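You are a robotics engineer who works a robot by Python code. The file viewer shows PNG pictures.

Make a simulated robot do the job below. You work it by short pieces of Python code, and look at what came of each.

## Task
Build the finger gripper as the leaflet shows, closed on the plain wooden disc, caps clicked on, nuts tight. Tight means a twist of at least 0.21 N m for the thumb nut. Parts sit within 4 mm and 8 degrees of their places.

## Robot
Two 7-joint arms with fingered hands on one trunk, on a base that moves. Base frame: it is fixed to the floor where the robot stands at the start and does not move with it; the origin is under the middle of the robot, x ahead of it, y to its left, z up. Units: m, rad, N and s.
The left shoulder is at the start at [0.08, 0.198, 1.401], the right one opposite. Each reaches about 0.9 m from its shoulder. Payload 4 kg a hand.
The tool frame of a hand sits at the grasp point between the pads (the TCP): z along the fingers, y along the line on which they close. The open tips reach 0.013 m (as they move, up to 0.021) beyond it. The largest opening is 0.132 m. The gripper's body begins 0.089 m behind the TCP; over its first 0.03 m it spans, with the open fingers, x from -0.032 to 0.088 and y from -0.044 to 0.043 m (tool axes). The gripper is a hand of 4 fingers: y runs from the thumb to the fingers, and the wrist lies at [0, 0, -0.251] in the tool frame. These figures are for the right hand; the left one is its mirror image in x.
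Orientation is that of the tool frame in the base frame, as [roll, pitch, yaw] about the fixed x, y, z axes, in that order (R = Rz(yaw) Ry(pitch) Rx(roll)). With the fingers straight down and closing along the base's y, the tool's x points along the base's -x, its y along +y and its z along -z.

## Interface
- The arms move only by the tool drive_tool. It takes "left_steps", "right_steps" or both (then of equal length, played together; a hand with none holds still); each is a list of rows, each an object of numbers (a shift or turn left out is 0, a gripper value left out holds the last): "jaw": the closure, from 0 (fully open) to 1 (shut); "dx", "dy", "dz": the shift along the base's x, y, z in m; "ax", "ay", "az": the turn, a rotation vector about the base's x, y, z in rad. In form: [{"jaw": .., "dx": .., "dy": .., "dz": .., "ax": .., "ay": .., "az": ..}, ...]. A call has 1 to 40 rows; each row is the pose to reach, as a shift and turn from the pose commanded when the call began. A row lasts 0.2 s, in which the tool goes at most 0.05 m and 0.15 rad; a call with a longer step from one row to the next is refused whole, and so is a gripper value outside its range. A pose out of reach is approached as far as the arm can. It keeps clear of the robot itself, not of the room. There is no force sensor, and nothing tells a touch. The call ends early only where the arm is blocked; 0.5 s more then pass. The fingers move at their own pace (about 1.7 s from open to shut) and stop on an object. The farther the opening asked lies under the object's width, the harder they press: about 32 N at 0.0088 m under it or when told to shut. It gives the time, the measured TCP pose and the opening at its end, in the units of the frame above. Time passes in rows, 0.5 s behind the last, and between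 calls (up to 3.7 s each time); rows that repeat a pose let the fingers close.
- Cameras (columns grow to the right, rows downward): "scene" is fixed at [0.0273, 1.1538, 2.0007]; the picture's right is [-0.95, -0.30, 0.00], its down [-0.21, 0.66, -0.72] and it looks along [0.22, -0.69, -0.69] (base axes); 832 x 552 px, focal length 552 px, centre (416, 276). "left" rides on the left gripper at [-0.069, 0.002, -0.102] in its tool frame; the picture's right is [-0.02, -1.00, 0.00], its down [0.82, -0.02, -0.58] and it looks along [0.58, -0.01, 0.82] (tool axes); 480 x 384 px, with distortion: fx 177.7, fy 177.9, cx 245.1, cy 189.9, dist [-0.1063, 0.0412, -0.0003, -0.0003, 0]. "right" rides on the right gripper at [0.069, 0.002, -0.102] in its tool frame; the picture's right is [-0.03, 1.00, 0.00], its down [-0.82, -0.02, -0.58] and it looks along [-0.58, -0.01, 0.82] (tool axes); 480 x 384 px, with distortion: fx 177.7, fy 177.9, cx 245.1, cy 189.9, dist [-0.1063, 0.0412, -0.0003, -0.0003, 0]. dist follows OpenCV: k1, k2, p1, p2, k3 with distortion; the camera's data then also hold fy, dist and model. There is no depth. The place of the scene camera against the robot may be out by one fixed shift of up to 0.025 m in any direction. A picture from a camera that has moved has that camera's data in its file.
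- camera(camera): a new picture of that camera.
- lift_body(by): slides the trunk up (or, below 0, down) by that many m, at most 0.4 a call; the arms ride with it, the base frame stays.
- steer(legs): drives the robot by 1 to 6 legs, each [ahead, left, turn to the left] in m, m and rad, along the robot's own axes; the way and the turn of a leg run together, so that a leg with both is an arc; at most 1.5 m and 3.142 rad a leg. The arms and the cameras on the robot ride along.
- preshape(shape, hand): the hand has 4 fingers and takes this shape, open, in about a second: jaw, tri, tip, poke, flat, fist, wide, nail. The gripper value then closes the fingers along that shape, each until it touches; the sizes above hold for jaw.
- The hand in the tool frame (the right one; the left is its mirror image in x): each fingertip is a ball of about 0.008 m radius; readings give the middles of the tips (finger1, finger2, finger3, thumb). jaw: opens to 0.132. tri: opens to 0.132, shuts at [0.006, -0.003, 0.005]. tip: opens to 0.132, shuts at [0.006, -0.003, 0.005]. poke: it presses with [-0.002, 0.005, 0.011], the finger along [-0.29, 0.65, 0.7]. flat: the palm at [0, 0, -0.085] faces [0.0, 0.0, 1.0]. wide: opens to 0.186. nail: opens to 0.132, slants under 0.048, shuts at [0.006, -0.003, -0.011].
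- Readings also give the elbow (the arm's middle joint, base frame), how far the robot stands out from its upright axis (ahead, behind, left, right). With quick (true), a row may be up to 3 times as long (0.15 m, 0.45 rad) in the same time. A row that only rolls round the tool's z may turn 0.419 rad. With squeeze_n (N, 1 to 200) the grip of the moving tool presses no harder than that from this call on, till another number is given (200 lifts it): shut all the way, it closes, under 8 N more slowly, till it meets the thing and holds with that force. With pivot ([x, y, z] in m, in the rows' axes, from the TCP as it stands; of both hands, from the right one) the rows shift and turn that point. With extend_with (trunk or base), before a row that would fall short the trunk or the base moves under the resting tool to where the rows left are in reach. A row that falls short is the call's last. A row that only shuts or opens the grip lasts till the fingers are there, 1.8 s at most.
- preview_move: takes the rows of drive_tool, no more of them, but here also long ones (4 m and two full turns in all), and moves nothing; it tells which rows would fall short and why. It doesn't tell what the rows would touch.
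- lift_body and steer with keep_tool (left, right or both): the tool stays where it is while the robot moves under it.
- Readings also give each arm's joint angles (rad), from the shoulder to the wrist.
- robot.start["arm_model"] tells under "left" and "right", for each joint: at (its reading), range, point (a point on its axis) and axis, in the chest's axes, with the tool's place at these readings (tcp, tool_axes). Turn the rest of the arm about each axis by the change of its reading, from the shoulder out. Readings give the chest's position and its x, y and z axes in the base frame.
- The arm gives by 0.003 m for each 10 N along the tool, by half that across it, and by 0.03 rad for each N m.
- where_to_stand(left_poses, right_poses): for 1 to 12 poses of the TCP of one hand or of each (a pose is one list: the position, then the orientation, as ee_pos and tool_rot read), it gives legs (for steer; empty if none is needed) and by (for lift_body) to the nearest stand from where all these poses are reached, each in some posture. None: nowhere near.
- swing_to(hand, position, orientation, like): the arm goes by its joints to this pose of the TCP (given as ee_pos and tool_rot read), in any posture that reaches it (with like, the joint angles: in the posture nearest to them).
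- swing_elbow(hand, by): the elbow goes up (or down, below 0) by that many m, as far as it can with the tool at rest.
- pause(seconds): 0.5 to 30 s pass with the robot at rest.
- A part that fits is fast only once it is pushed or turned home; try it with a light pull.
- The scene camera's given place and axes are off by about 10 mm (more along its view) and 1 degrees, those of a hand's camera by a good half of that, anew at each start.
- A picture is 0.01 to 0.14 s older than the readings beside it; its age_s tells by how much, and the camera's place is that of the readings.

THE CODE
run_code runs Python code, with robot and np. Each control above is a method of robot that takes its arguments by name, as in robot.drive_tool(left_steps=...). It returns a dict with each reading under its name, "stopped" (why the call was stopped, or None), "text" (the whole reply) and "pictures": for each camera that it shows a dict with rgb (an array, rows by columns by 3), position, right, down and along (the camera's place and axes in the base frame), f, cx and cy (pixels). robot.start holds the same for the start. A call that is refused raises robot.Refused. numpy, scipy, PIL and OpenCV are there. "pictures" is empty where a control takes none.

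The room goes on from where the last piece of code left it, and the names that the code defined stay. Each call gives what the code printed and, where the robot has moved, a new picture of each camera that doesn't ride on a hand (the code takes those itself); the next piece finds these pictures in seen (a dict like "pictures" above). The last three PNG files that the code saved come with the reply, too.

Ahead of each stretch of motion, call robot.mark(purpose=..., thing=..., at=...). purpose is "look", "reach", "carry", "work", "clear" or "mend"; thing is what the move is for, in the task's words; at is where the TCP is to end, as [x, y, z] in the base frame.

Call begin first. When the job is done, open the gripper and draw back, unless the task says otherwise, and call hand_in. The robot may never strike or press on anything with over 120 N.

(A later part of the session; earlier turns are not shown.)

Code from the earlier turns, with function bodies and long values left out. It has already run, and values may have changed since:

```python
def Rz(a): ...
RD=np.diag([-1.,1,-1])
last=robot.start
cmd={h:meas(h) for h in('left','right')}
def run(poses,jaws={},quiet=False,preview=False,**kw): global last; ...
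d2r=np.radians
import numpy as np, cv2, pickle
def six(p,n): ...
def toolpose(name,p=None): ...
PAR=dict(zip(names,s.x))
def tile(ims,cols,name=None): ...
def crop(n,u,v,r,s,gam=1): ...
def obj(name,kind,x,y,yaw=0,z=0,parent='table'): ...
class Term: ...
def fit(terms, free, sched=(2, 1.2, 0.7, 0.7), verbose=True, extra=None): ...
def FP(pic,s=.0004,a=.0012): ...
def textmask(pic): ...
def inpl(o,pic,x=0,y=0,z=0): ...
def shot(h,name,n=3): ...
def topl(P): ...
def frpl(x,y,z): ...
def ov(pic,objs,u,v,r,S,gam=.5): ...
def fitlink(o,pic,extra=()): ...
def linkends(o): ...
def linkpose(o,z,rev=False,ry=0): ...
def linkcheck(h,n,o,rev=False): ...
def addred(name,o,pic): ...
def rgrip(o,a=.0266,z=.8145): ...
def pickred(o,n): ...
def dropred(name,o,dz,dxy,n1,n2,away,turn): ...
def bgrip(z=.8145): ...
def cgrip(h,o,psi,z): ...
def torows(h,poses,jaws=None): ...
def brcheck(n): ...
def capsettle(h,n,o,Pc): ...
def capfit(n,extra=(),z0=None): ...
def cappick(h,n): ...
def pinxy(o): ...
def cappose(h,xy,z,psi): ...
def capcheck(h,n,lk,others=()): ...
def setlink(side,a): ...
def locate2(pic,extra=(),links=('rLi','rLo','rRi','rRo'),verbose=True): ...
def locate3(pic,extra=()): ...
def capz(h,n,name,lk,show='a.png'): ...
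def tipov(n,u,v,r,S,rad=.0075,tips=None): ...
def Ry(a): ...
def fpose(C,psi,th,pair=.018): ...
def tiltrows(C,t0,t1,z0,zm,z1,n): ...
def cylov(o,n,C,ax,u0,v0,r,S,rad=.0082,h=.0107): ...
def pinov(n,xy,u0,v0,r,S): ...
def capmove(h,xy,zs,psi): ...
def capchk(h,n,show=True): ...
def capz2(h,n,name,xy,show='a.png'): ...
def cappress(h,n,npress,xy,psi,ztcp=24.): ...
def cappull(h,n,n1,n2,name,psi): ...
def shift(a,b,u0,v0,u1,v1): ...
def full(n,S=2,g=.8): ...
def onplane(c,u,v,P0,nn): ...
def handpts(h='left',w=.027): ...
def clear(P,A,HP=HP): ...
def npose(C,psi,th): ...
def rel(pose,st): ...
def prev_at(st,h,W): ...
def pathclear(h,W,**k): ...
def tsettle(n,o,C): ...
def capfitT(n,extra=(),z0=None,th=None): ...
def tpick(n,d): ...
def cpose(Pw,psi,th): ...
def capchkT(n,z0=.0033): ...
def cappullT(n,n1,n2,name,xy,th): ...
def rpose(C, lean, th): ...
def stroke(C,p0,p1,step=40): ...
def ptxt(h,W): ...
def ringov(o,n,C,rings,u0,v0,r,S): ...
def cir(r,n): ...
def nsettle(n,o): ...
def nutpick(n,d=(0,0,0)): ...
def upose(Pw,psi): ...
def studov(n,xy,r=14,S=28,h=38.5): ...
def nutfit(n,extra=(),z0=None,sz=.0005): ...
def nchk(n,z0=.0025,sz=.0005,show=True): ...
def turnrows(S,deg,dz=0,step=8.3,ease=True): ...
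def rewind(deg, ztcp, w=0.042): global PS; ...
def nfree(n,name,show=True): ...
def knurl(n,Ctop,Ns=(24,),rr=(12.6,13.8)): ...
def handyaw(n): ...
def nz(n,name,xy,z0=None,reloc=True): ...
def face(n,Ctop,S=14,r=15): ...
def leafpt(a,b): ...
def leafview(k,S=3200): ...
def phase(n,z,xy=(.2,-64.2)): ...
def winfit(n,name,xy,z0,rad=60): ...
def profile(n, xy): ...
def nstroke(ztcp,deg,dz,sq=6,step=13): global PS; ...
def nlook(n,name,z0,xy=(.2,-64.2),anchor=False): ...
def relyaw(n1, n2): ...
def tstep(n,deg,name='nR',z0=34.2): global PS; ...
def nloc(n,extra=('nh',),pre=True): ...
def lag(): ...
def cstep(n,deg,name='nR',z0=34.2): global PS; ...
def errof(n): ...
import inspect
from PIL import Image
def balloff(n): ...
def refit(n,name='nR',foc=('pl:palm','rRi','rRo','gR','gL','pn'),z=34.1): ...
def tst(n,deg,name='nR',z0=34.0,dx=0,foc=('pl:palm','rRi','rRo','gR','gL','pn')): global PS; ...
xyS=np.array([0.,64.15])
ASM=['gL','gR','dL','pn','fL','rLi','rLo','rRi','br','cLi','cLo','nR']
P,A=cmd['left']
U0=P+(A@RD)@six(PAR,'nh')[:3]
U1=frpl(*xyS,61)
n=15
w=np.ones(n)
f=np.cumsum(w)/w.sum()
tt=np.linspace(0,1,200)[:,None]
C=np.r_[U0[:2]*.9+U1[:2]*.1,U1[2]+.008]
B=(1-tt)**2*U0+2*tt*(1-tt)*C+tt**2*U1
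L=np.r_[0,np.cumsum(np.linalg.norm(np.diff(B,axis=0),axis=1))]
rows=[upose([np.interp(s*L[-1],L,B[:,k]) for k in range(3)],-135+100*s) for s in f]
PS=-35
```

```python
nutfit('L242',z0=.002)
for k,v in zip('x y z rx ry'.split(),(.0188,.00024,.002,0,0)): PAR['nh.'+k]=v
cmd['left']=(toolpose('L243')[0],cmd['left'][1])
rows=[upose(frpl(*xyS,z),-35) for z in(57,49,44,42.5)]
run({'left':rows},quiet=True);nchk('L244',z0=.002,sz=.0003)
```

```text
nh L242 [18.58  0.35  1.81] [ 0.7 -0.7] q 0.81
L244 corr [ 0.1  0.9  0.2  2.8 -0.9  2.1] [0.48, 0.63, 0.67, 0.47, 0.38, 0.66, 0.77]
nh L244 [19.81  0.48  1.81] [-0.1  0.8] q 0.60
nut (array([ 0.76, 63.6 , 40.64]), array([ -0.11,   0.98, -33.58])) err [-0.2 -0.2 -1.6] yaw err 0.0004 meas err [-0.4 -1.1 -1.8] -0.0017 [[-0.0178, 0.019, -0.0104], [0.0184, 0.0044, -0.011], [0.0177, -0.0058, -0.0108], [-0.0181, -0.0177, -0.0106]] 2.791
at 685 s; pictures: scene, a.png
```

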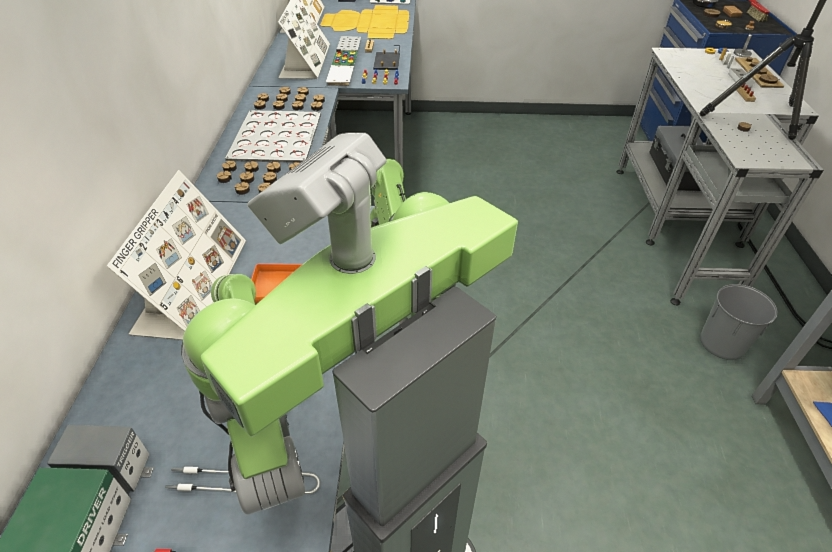

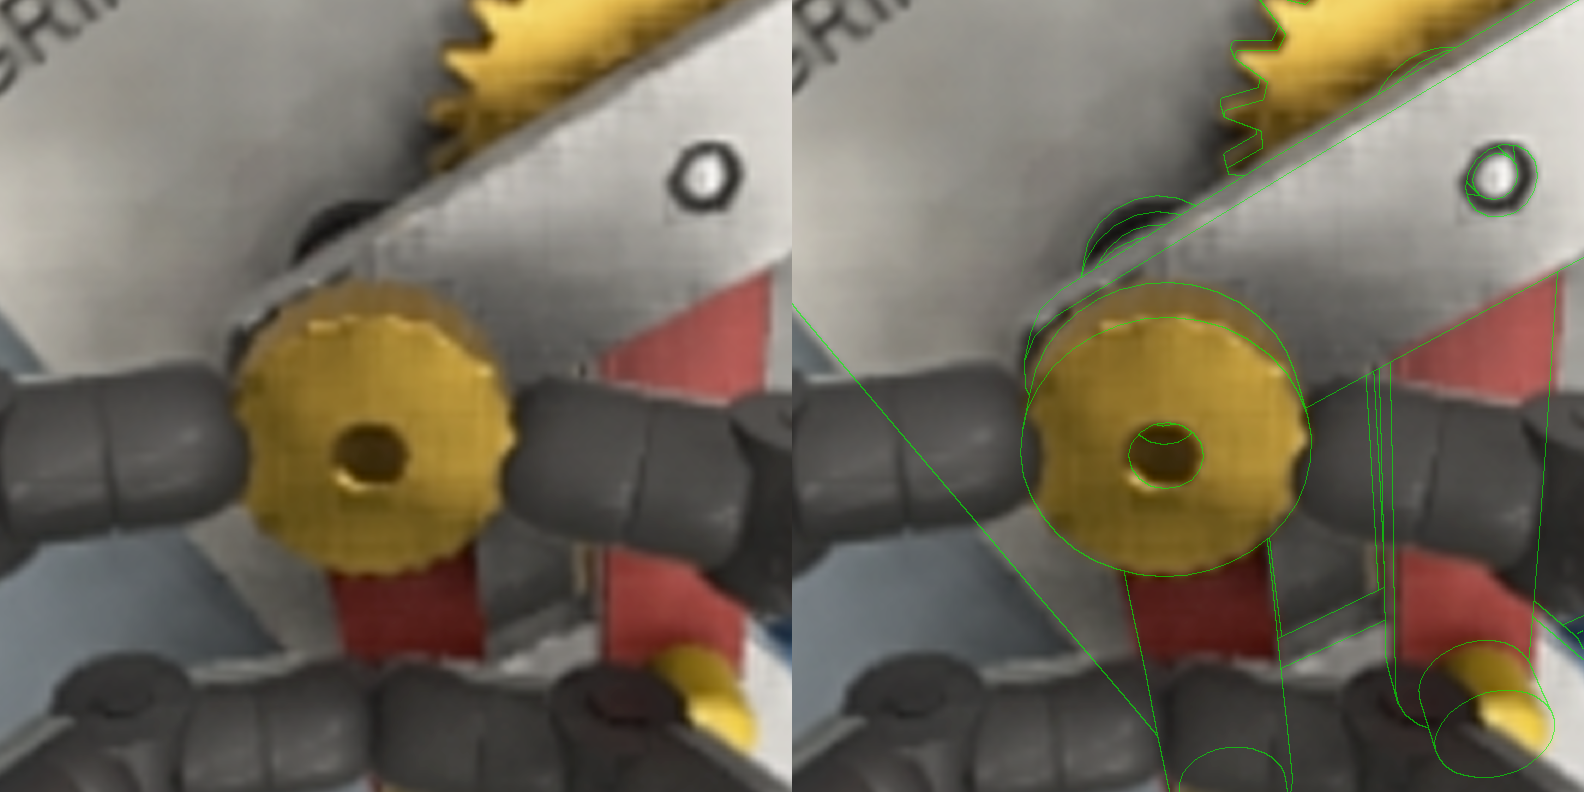

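```python
PAR['nh.rx']=PAR['nh.ry']=0;PAR['nh.x']=.0197
cmd['left']=(toolpose('L244')[0],cmd['left'][1])
rows=[upose(frpl(*xyS,z),-35) for z in(40.6,39,37.3,36)]
run({'left':rows},quiet=True);nchk('L245',z0=.002,sz=.0005)
```

```text
L245 corr [-0.1 -0.2 -1.2  2.9 -2.3  3.4] [0.49, 0.64, 0.69, 0.6, 0.6, 0.64, 0.76]
nh L245 [19.12  0.39  2.36] [1.1 2.7] q 0.68
nut (array([-0.24, 63.85, 38.48]), array([  1.25,   2.41, -33.5 ])) err [ 0.3 -0.6  1.8] yaw err 0.0017 meas err [ 0.4 -0.4  3.1] -0.0017 [[-0.0183, 0.0197, -0.0119], [0.0184, 0.0044, -0.011], [0.0177, -0.0058, -0.0108], [-0.0181, -0.0177, -0.0106]] 2.784
at 686 s; pictures: scene, a.png
```

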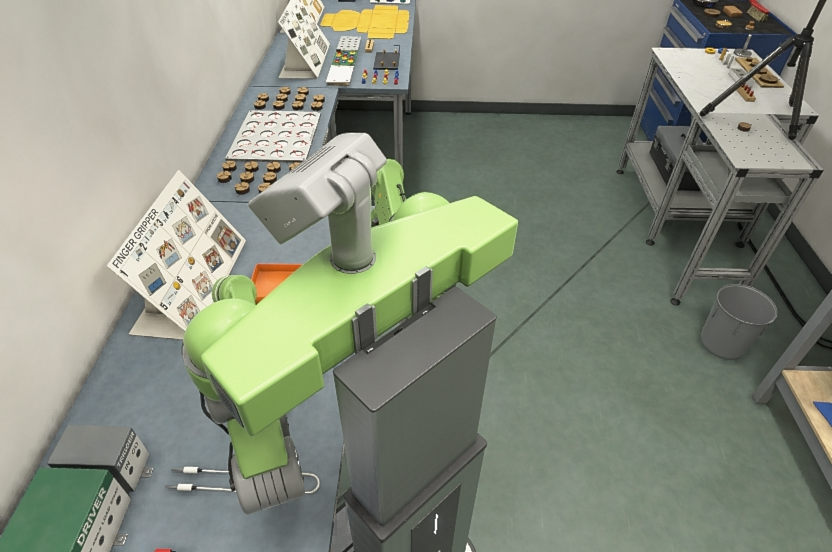

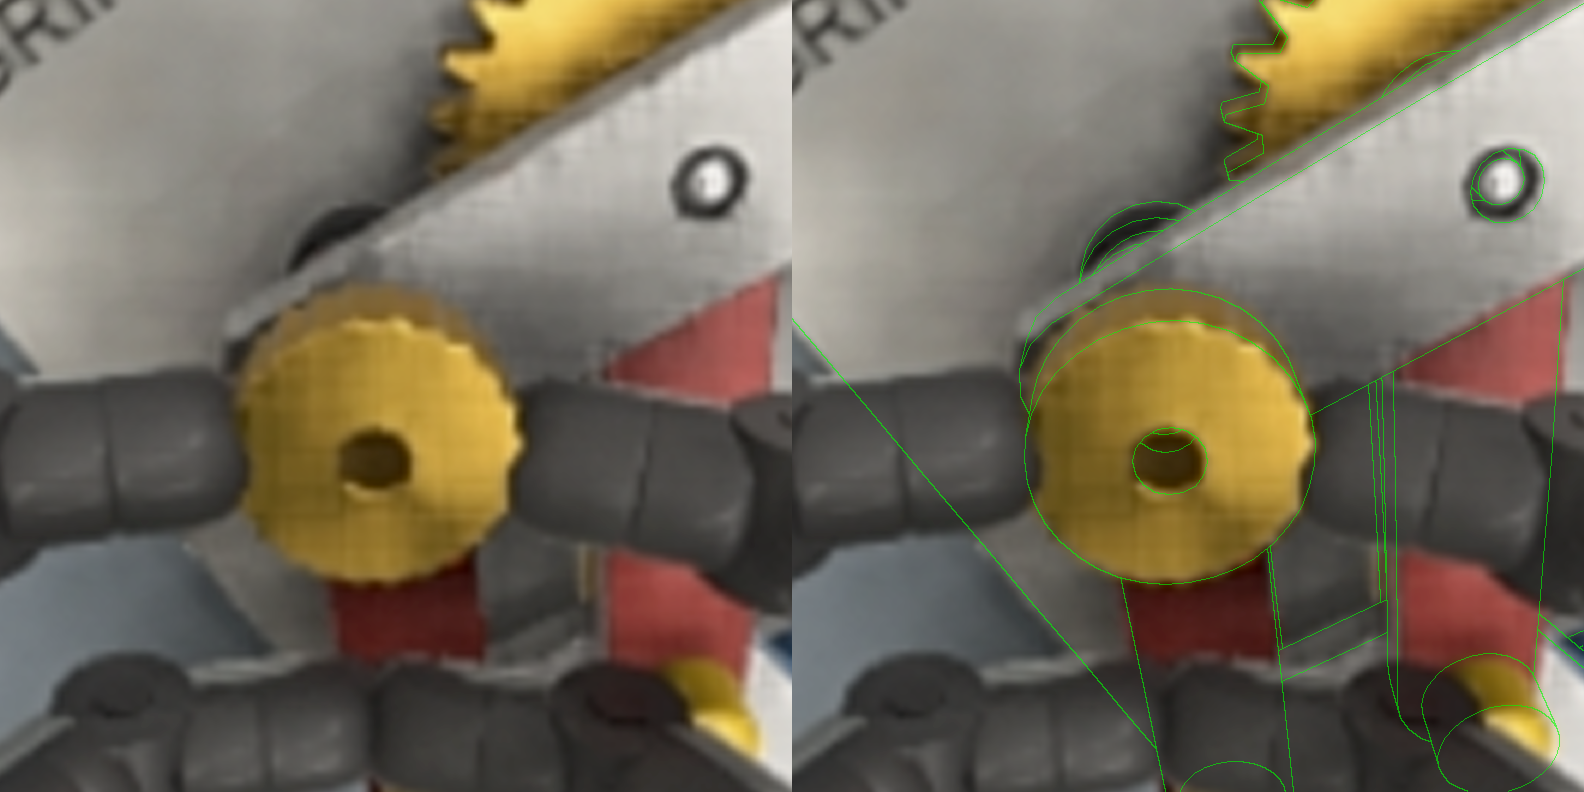

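```python
obj('nL','tnut','pl') if False else None
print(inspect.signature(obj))
S=frpl(*xyS,0);S[2]=0;P,A=cmd['left']
st=np.r_[4,7,8,8,8,9,10,11,12,[13]*17,8,4];print(st.sum());f=np.cumsum(st)/st.sum()
rows=[]
for s in f: R=Rz(d2r(-310*s));rows.append((S+R@(P-S)+[0,0,-.9e-3*s],R@A))
robot.mark(purpose='work',thing='thumb nut',at=[float(x) for x in rows[-1][0]])
run({'left':rows},quiet=True,quick=True);PS-=310;print(last['stopped'],last['left_fingertips'],last['left_joint angles'])
shot('left','L246');Image.fromarray(full('L246')).save('b.png')
```

```text
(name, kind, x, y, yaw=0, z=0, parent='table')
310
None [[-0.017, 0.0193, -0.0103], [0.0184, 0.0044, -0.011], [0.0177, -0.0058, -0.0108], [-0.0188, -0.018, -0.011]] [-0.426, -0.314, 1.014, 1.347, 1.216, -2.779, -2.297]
at 692 s; pictures: scene, b.png
```

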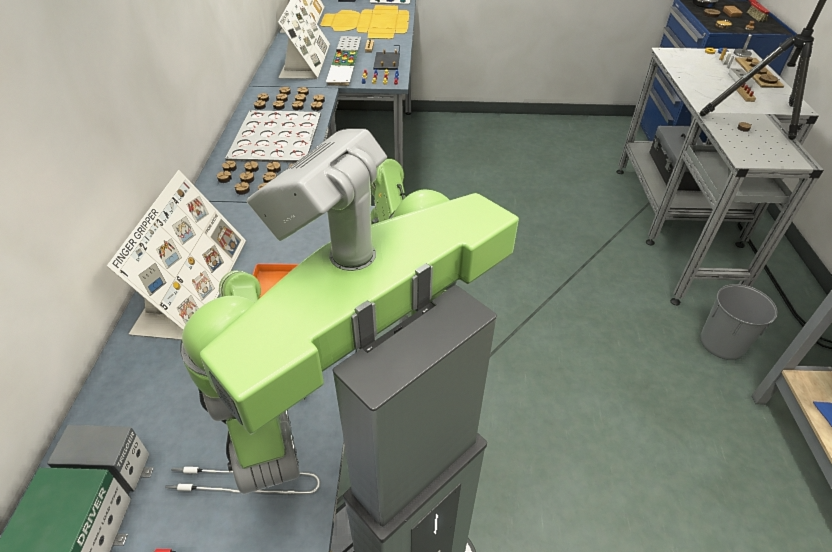

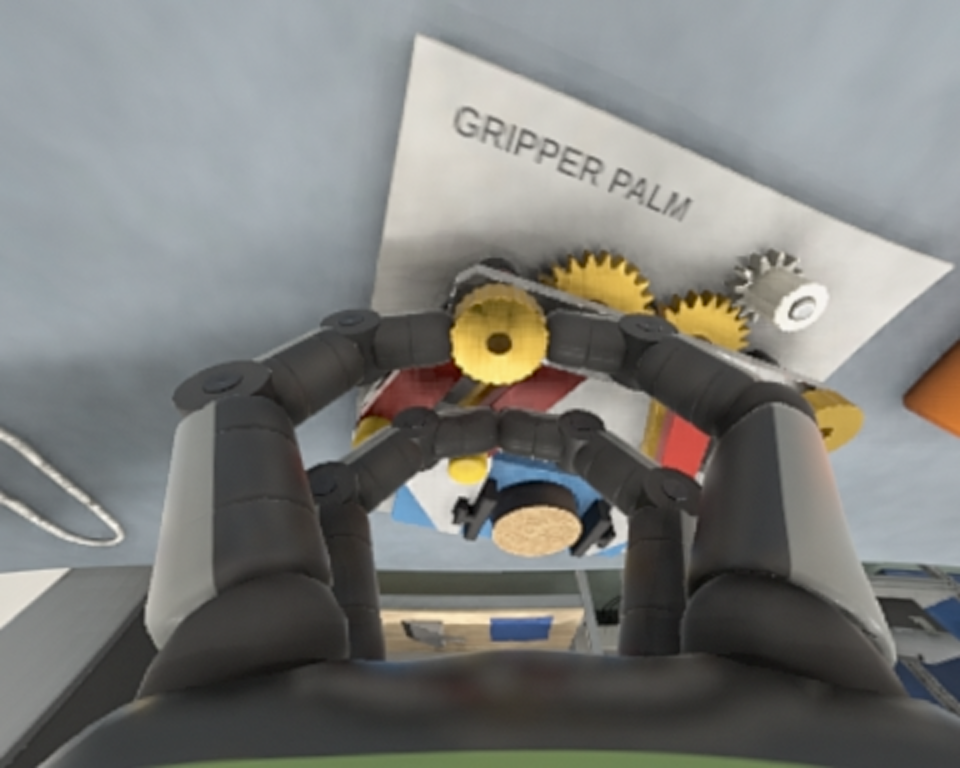

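```python
FOC=('pl:palm','gL','gR','pn','br','rLi','rLo')
def loc2(n,foc=FOC,extra=()):
    objs=['pl']+ASM+list(extra);T=[]
    for o in foc:
        try:
            t=Term(n,objs,focus=o,r=4,dil=5,SS=3,sd=.1,**({'excl':[textmask(n)]} if o=='pl:palm' else {}))
            if t.m.sum()>300:T.append(t)
        except Exception as e: pass
    for k in 'x y z rx ry rz'.split(): PAR[n+'.'+k]=0
    fit(T,FP(n,.0015,.0015),sched=(3,2.5,2,1.5,1.2,.7,.7),verbose=0);e=six(PAR,n);print(n,'corr',np.round(e*1e3,1),[round(float(t.q),2) for t in T])
    if np.abs(e[:3]).max()>.0045: raise RuntimeError('bad fit')
loc2('L246',extra=['nh']);t=nutfit('L246',['pl']+ASM,z0=.0024,sz=.0006);print(inpl('nh','L246'),np.round((toolpose('L246')[0]-cmd['left'][0])*1e3,1),topl(toolpose('L246')[0]))
tile([crop('L246',253,160,66,6,.9),ov('L246',['pl']+ASM+['nh'],253,160,66,6,.9)],2,'a.png')
```

```text
L246 corr [ 0.1  0.4 -0.3  0.1 -3.2  1.4] [0.49, 0.6, 0.66, 0.66, 0.63, 0.8, 0.46]
nh L246 [19.54  0.56  3.37] [0.5 1. ] q 0.82
(array([ 0.12, 64.06, 37.4 ]), array([ 0.24,  0.5 , 16.7 ])) [ 0.4 -0.2  0.6] [-18.4062  57.9046  33.8565]
at 692 s; pictures: a.png
```

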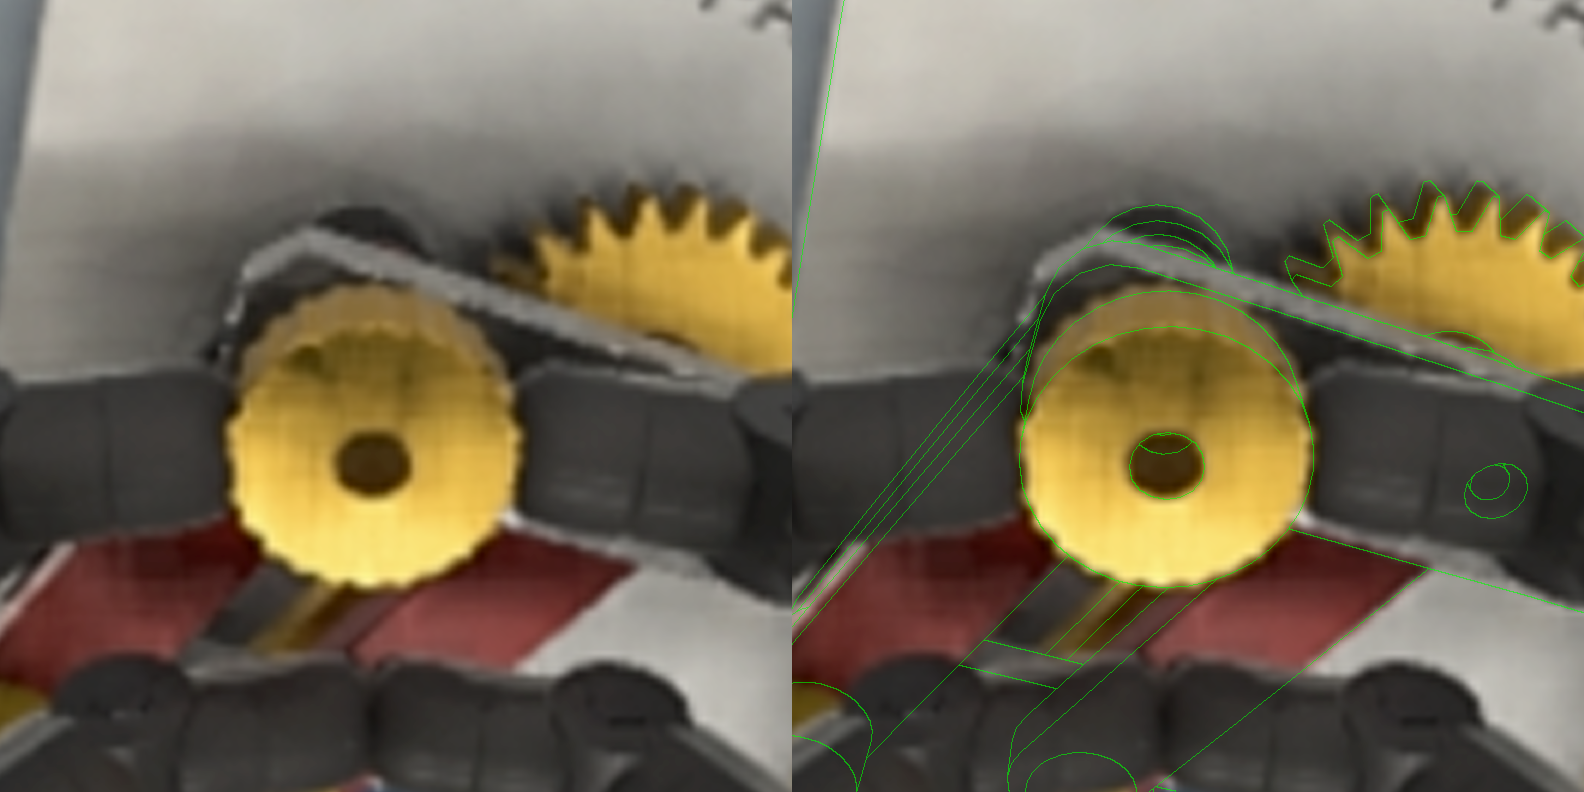

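```python
obj('nL','tnut',xyS[0]*1e-3,xyS[1]*1e-3,0,.0374,parent='pl');print(six(PAR,'nL'),six(PAR,'nR'))
ASM=['gL','gR','dL','pn','fL','rLi','rLo','rRi','br','cLi','cLo','nR','nL']
def nl(n,z0,anchor=False):
    shot('left',n);PAR['nL.z']=z0*1e-3;loc2(n);winfit(n,'nL',tuple(xyS),z0);z=PAR['nL.z']*1e3;phase(n,z,tuple(xyS))
    print('   err',np.round((toolpose(n)[0]-cmd['left'][0])*1e3,1),'tcp %.1f'%topl(toolpose(n)[0])[2],'q7',last['left_joint angles'][6],last['stopped'])
    tile([crop(n,253,160,66,6,.9),ov(n,['pl']+ASM,253,160,66,6,.9)],2,'a.png')
    return z
rewind(317,34.6,w=.038);z=nl('L247',37.4)
```

```text
[0.     0.0642 0.0374 0.     0.     0.    ] [ 0.0002 -0.0642  0.0346  0.      0.      0.    ]
L247 corr [-0.5  1.2 -0.5  0.6 -2.6  0.9] [0.48, 0.47, 0.61, 0.66, 0.51, 0.68, 0.67]
L247 z 37.77 shift [-0.13  0.28] q 0.47 0.64 yaw -27
L247 amp 0.014 world phase 14.8 hand phase 12.3 hand yaw -27.48
   err [-0.1  0.8 -0.3] tcp 34.3 q7 2.896 None
at 697 s; pictures: scene, a.png
```

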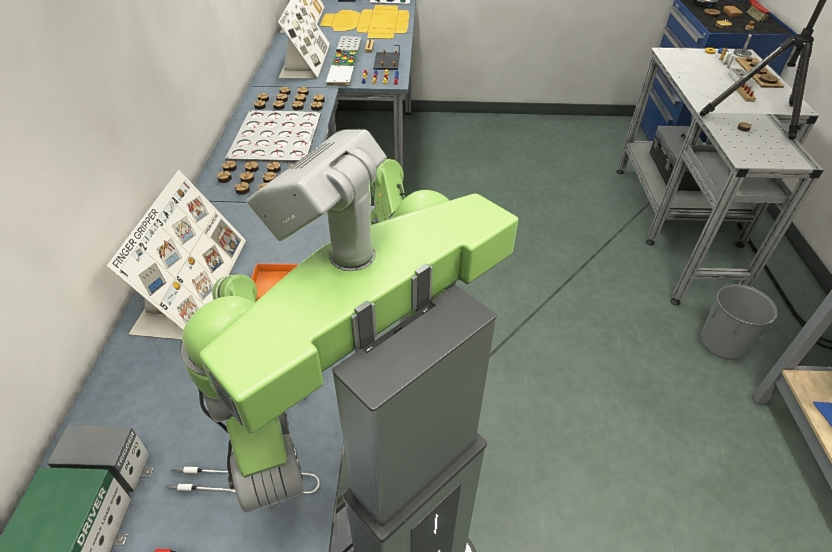

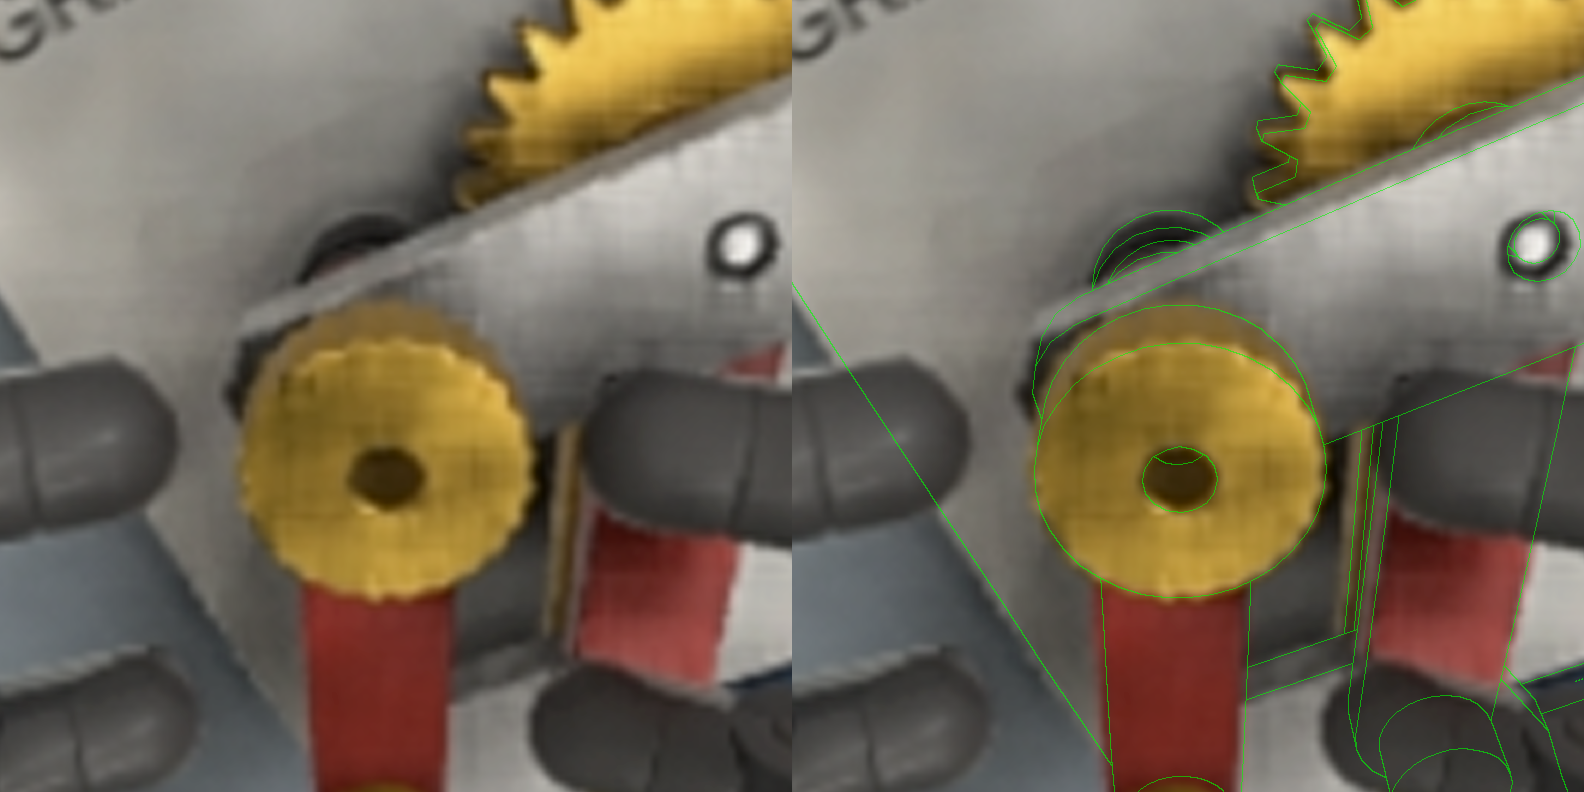

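```python
nstroke(34.8,-350,-1.)
assert not last['stopped']
rewind(350,33.9,w=.038);z=nl('L248',36.7)
assert 35.8<z<37.3 and not last['stopped']
nstroke(33.9,-350,-1.)
assert not last['stopped']
rewind(350,33.0,w=.038);z=nl('L249',35.7)
```

```text
grip 0.0199 -0.0194 end [[-0.0178, 0.0189, -0.0115], [0.0179, 0.0052, -0.0123], [0.0174, -0.0065, -0.0121], [-0.019, -0.0194, -0.011]] None q7 -2.801
L248 corr [ 0.2 -0.   0.3  2.  -1.8  4.5] [0.48, 0.5, 0.62, 0.69, 0.54, 0.72, 0.66]
L248 z 37.24 shift [-0.21  0.35] q 0.46 0.61 yaw -28
L248 amp 0.015 world phase 8.8 hand phase 6.5 hand yaw -27.74
   err [ 0.2  0.6 -0.1] tcp 33.8 q7 2.861 None
grip 0.0201 -0.02 end [[-0.0174, 0.0187, -0.0102], [0.0185, 0.0061, -0.0123], [0.0178, -0.0055, -0.0119], [-0.0183, -0.0193, -0.0106]] None q7 -2.803
L249 corr [ 1.3 -0.4  0.6  0.6 -1.7  4.3] [0.48, 0.52, 0.61, 0.65, 0.54, 0.73, 0.65]
L249 z 36.06 shift [-0.11  0.49] q 0.46 0.61 yaw -28
L249 amp 0.016 world phase 0.5 hand phase 13.3 hand yaw -27.80
   err [ 0.5  0.9 -0.2] tcp 32.8 q7 2.841 None
at 724 s; pictures: scene, a.png
```

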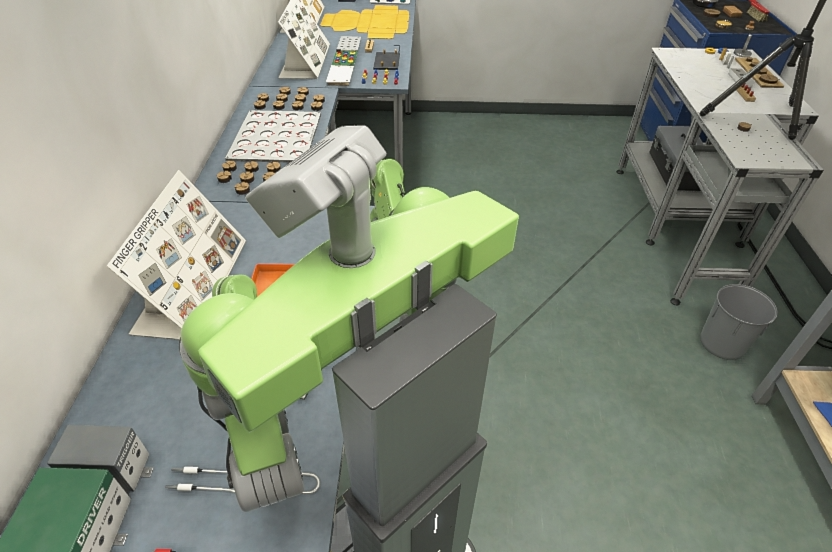

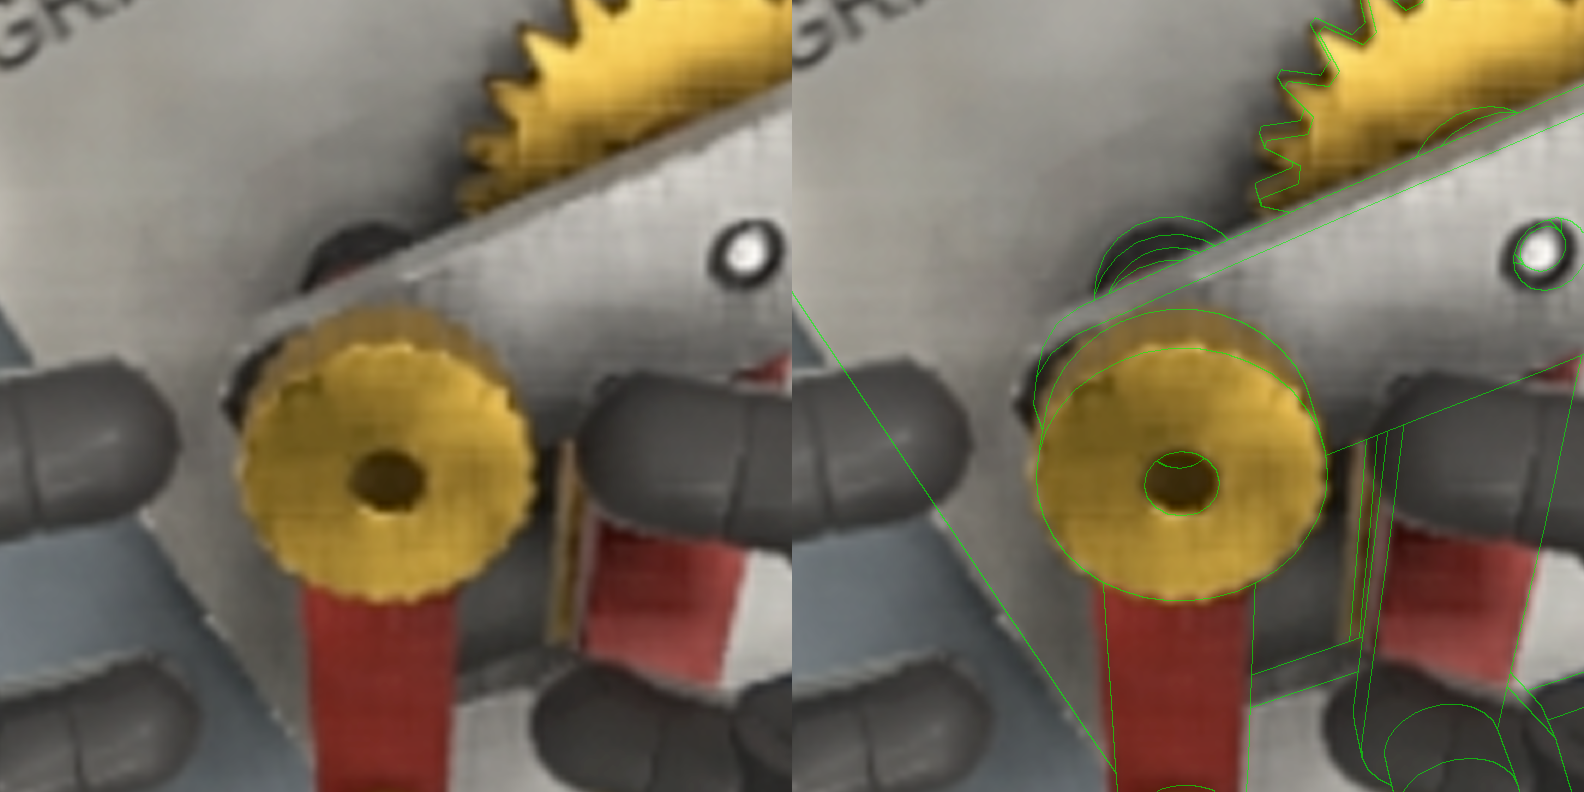

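```python
nstroke(33.1,-350,-1.)
assert not last['stopped']
rewind(350,32.3,w=.038);z=nl('L250',35.0);print(last['chest position'])
```

```text
grip 0.0188 -0.0184 end [[-0.0174, 0.0188, -0.0111], [0.0173, 0.005, -0.0128], [0.0186, -0.0059, -0.0117], [-0.0177, -0.0184, -0.0115]] None q7 -2.8
L250 corr [ 0.8  1.5  0.1  2.4 -1.7  2.9] [0.47, 0.48, 0.61, 0.66, 0.52, 0.68, 0.66]
L250 z 35.31 shift [-0.12  0.5 ] q 0.47 0.63 yaw -28
L250 amp 0.013 world phase 11.6 hand phase 9.2 hand yaw -27.60
   err [0.1 0.7 1. ] tcp 33.3 q7 2.855 None
[0.2887, 0.6011, 1.2819]
at 738 s; pictures: scene, a.png
```

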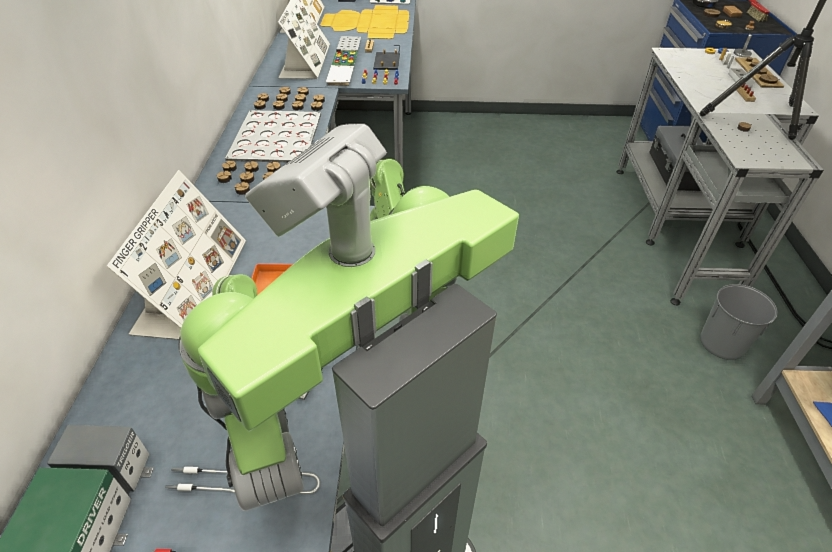

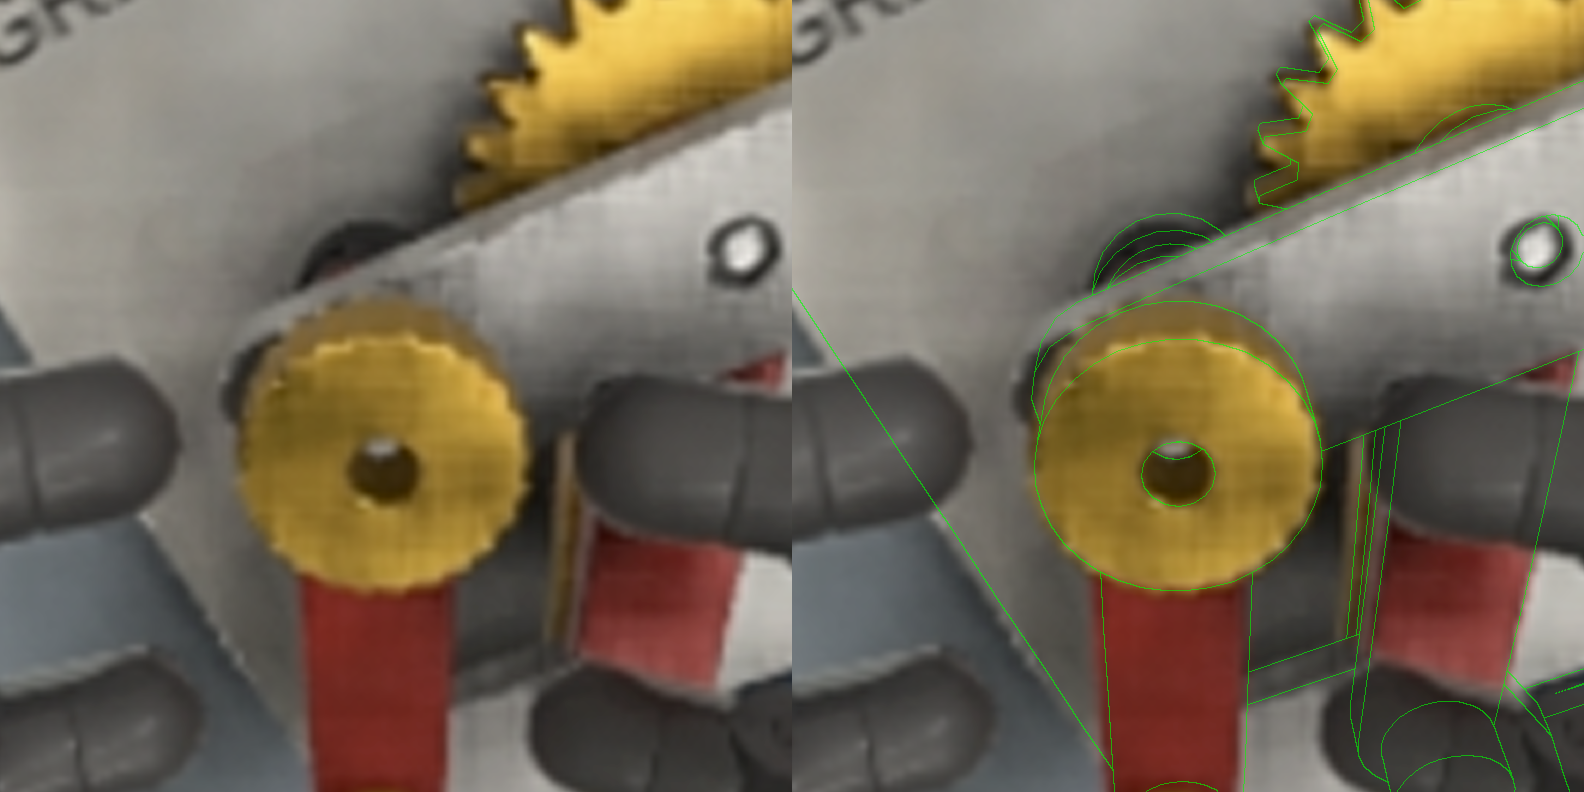

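```python
nstroke(32.2,-240,-.5)
shot('left','L251');Image.fromarray(full('L251')).save('b.png')
PAR['nL.z']=.0345;loc2('L251');winfit('L251','nL',tuple(xyS),34.5);phase('L251',PAR['nL.z']*1e3,tuple(xyS));balloff('L251')
tile([crop('L251',253,160,66,6,.9),ov('L251',['pl']+ASM,240,120,120,3,.9)],2,'a.png')
```

```text
grip 0.0202 -0.0187 end [[-0.0177, 0.0199, -0.0104], [0.0174, 0.0063, -0.0124], [0.0183, -0.0059, -0.0125], [-0.0198, -0.0195, -0.0101]] None q7 -0.965
L251 corr [ 0.4  0.5 -1.   3.  -2.7 -0.2] [0.54, 0.76, 0.86, 0.81, 0.55, 0.78, 0.62]
L251 z 34.62 shift [-0.15 -0.09] q 0.86 0.88 yaw 92
L251 amp 0.021 world phase 8.7 hand phase 6.8 hand yaw 91.87
   ball centre rel stud, tool axes [-0.94 -0.02  0.48] lag -2.1
at 745 s; pictures: scene, b.png, a.png
```

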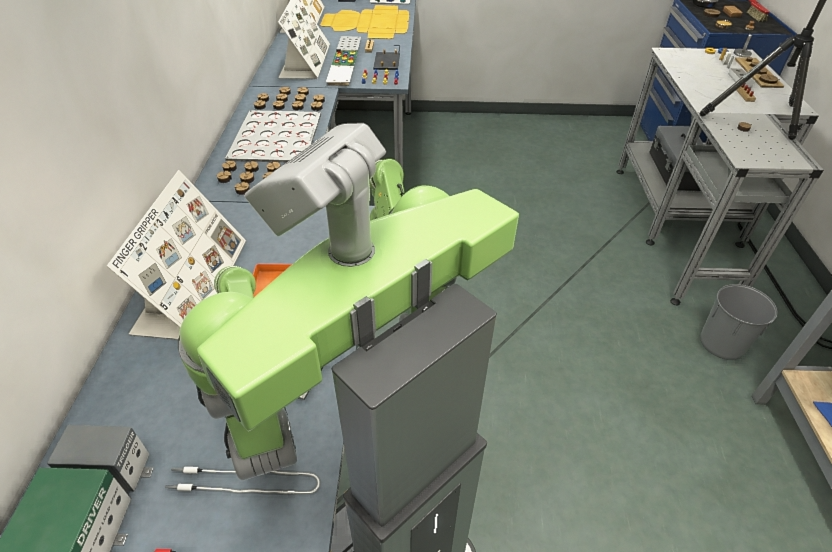

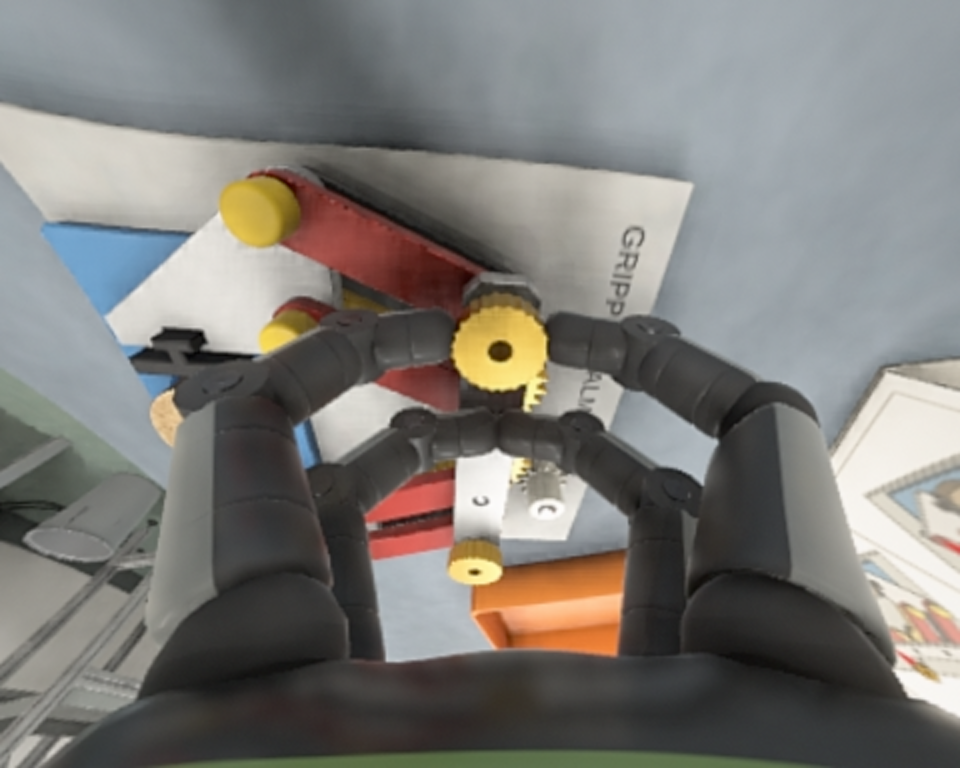

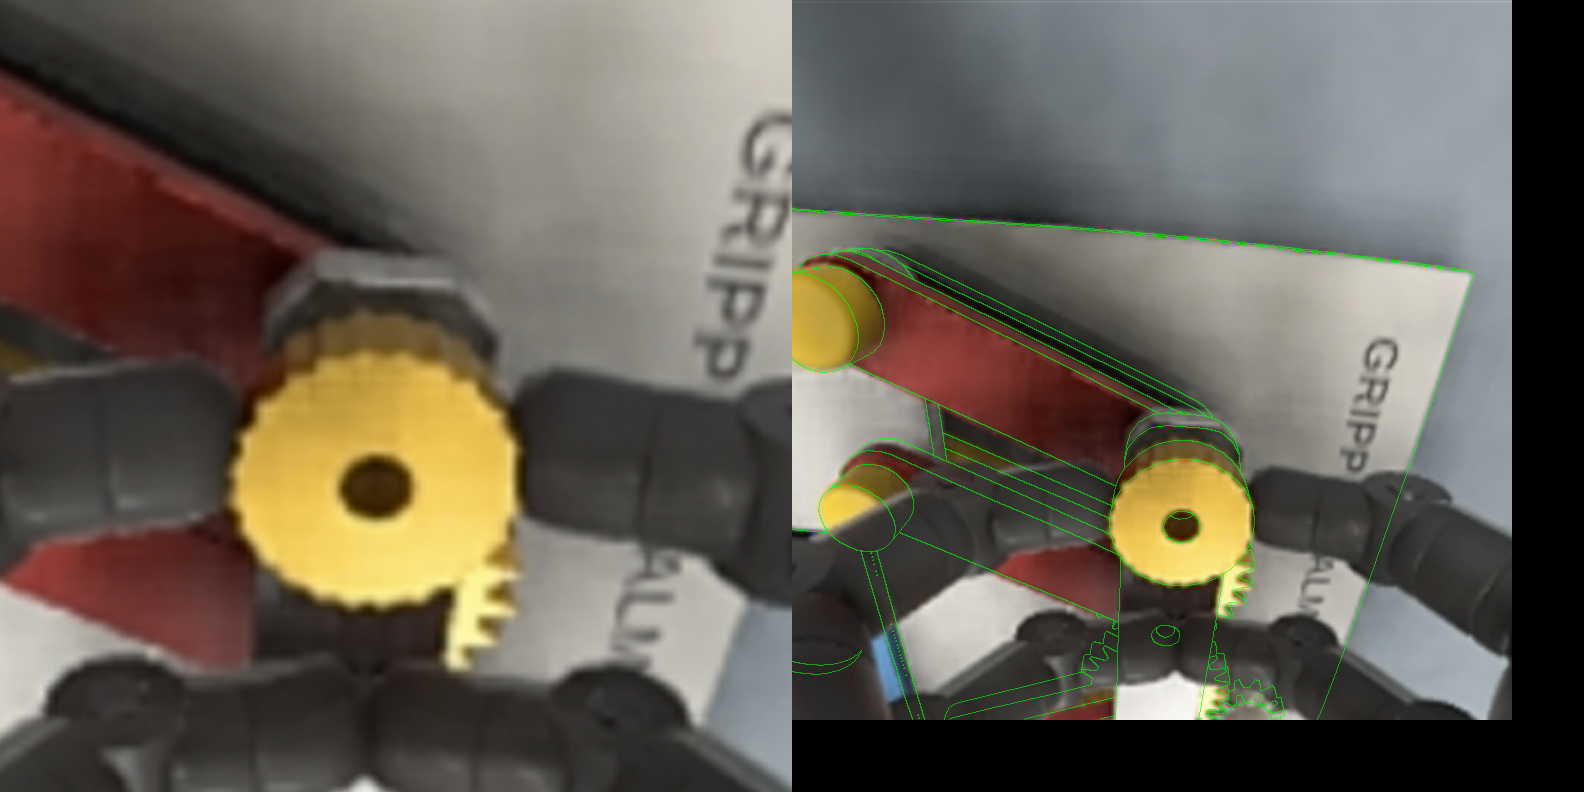

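```python
S=frpl(*xyS,0);S[2]=0;P,A=cmd['left'];st=np.r_[7,[12.3]*8,6.6];f=np.cumsum(st)/st.sum();rows=[]
for s in f: R=Rz(d2r(-110*s));rows.append((S+R@(P-S)+[0,0,0],R@A))
run({'left':rows},quiet=True,quick=True);PS-=110;print(last['stopped'],last['left_fingertips'],last['left_joint angles'][6])
z=nl('L252',34.3);balloff('L252')
```

```text
None [[-0.0181, 0.0198, -0.0109], [0.0174, 0.0061, -0.0109], [0.0183, -0.0059, -0.0125], [-0.019, -0.0195, -0.0101]] -2.803
L252 corr [ 0.7  0.8 -0.4  1.8 -4.   3.3] [0.5, 0.43, 0.65, 0.64, 0.49, 0.58, 0.7]
L252 z 34.65 shift [-0.06  0.21] q 0.53 0.74 yaw -18
L252 amp 0.015 world phase 9.1 hand phase 11.9 hand yaw -17.83
   err [0.6 0.3 0.7] tcp 32.4 q7 -2.803 None
   ball centre rel stud, tool axes [-0.5   0.5  -0.34] lag -0.4
at 747 s; pictures: scene, a.png
```

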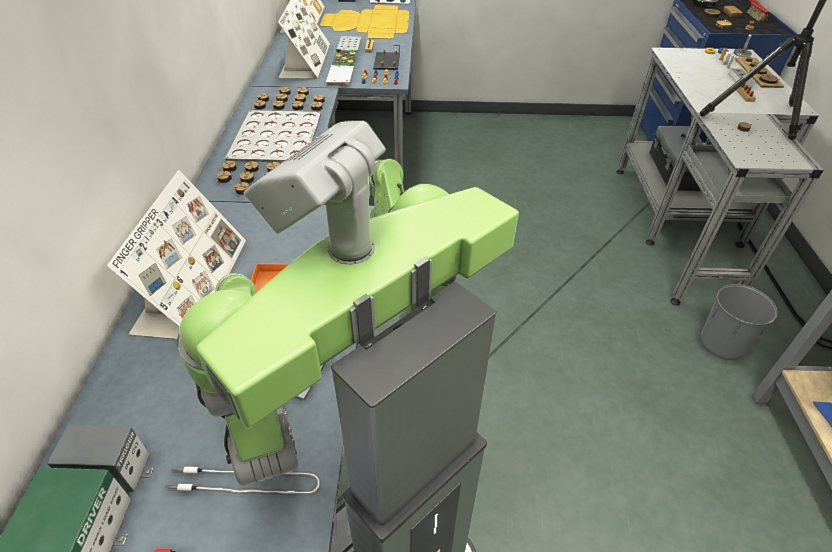

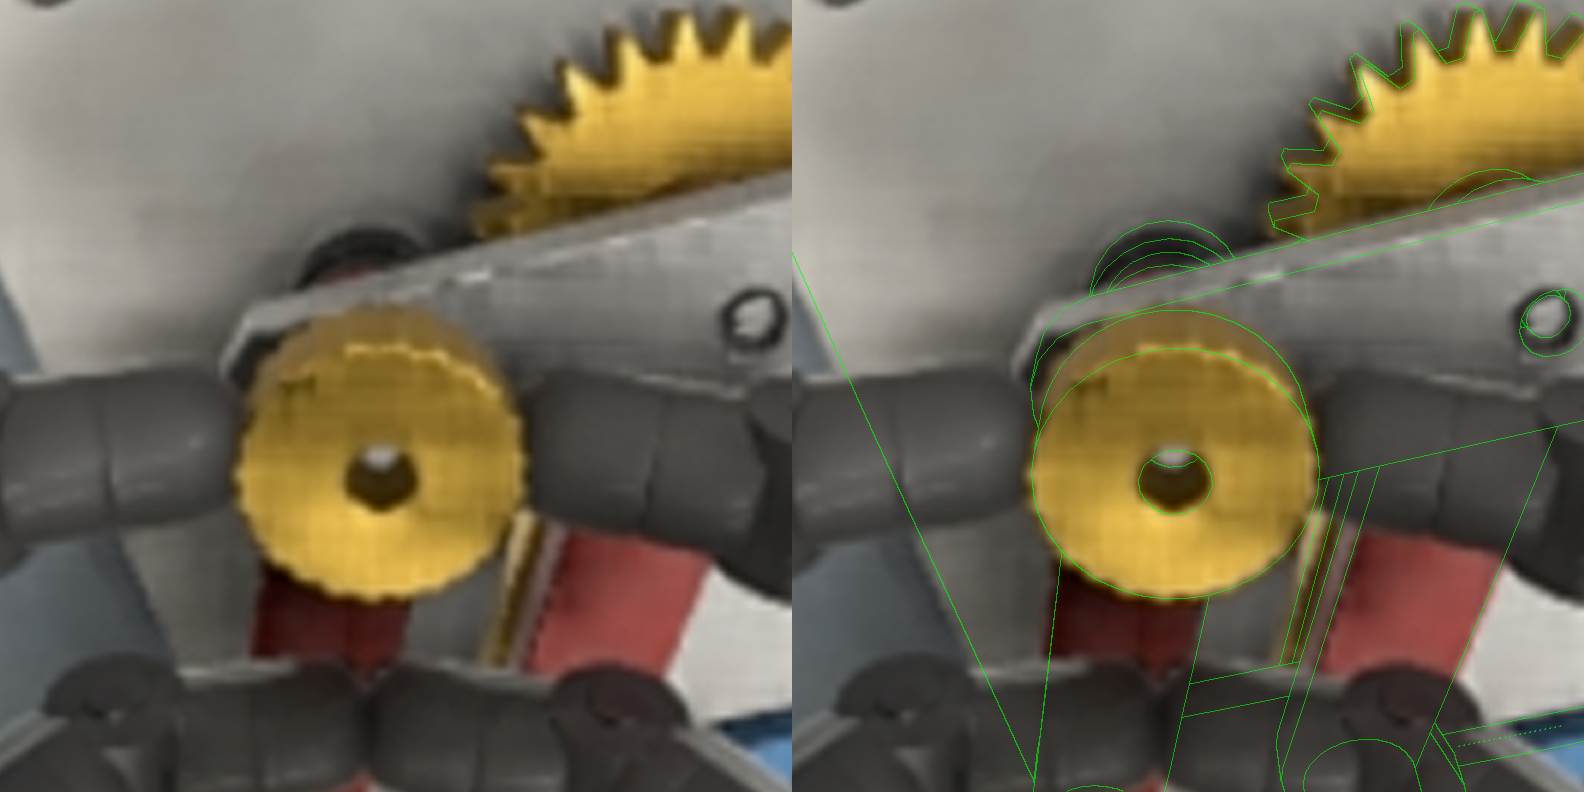

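```python
rewind(115,32.3,w=.036);z=nl('L253',34.4);balloff('L253')
```

```text
L253 corr [ 0.1  0.9 -0.5  2.1 -0.6  1.6] [0.51, 0.66, 0.69, 0.65, 0.52, 0.68, 0.6]
L253 z 34.46 shift [-0.01 -0.05] q 0.61 0.71 yaw 97
L253 amp 0.020 world phase 9.3 hand phase 2.1 hand yaw 97.24
   err [-0.7  0.  -0.9] tcp 31.4 q7 -1.166 None
   ball centre rel stud, tool axes [-0.15  0.83  0.61] lag 2.6
at 751 s; pictures: scene, a.png
```

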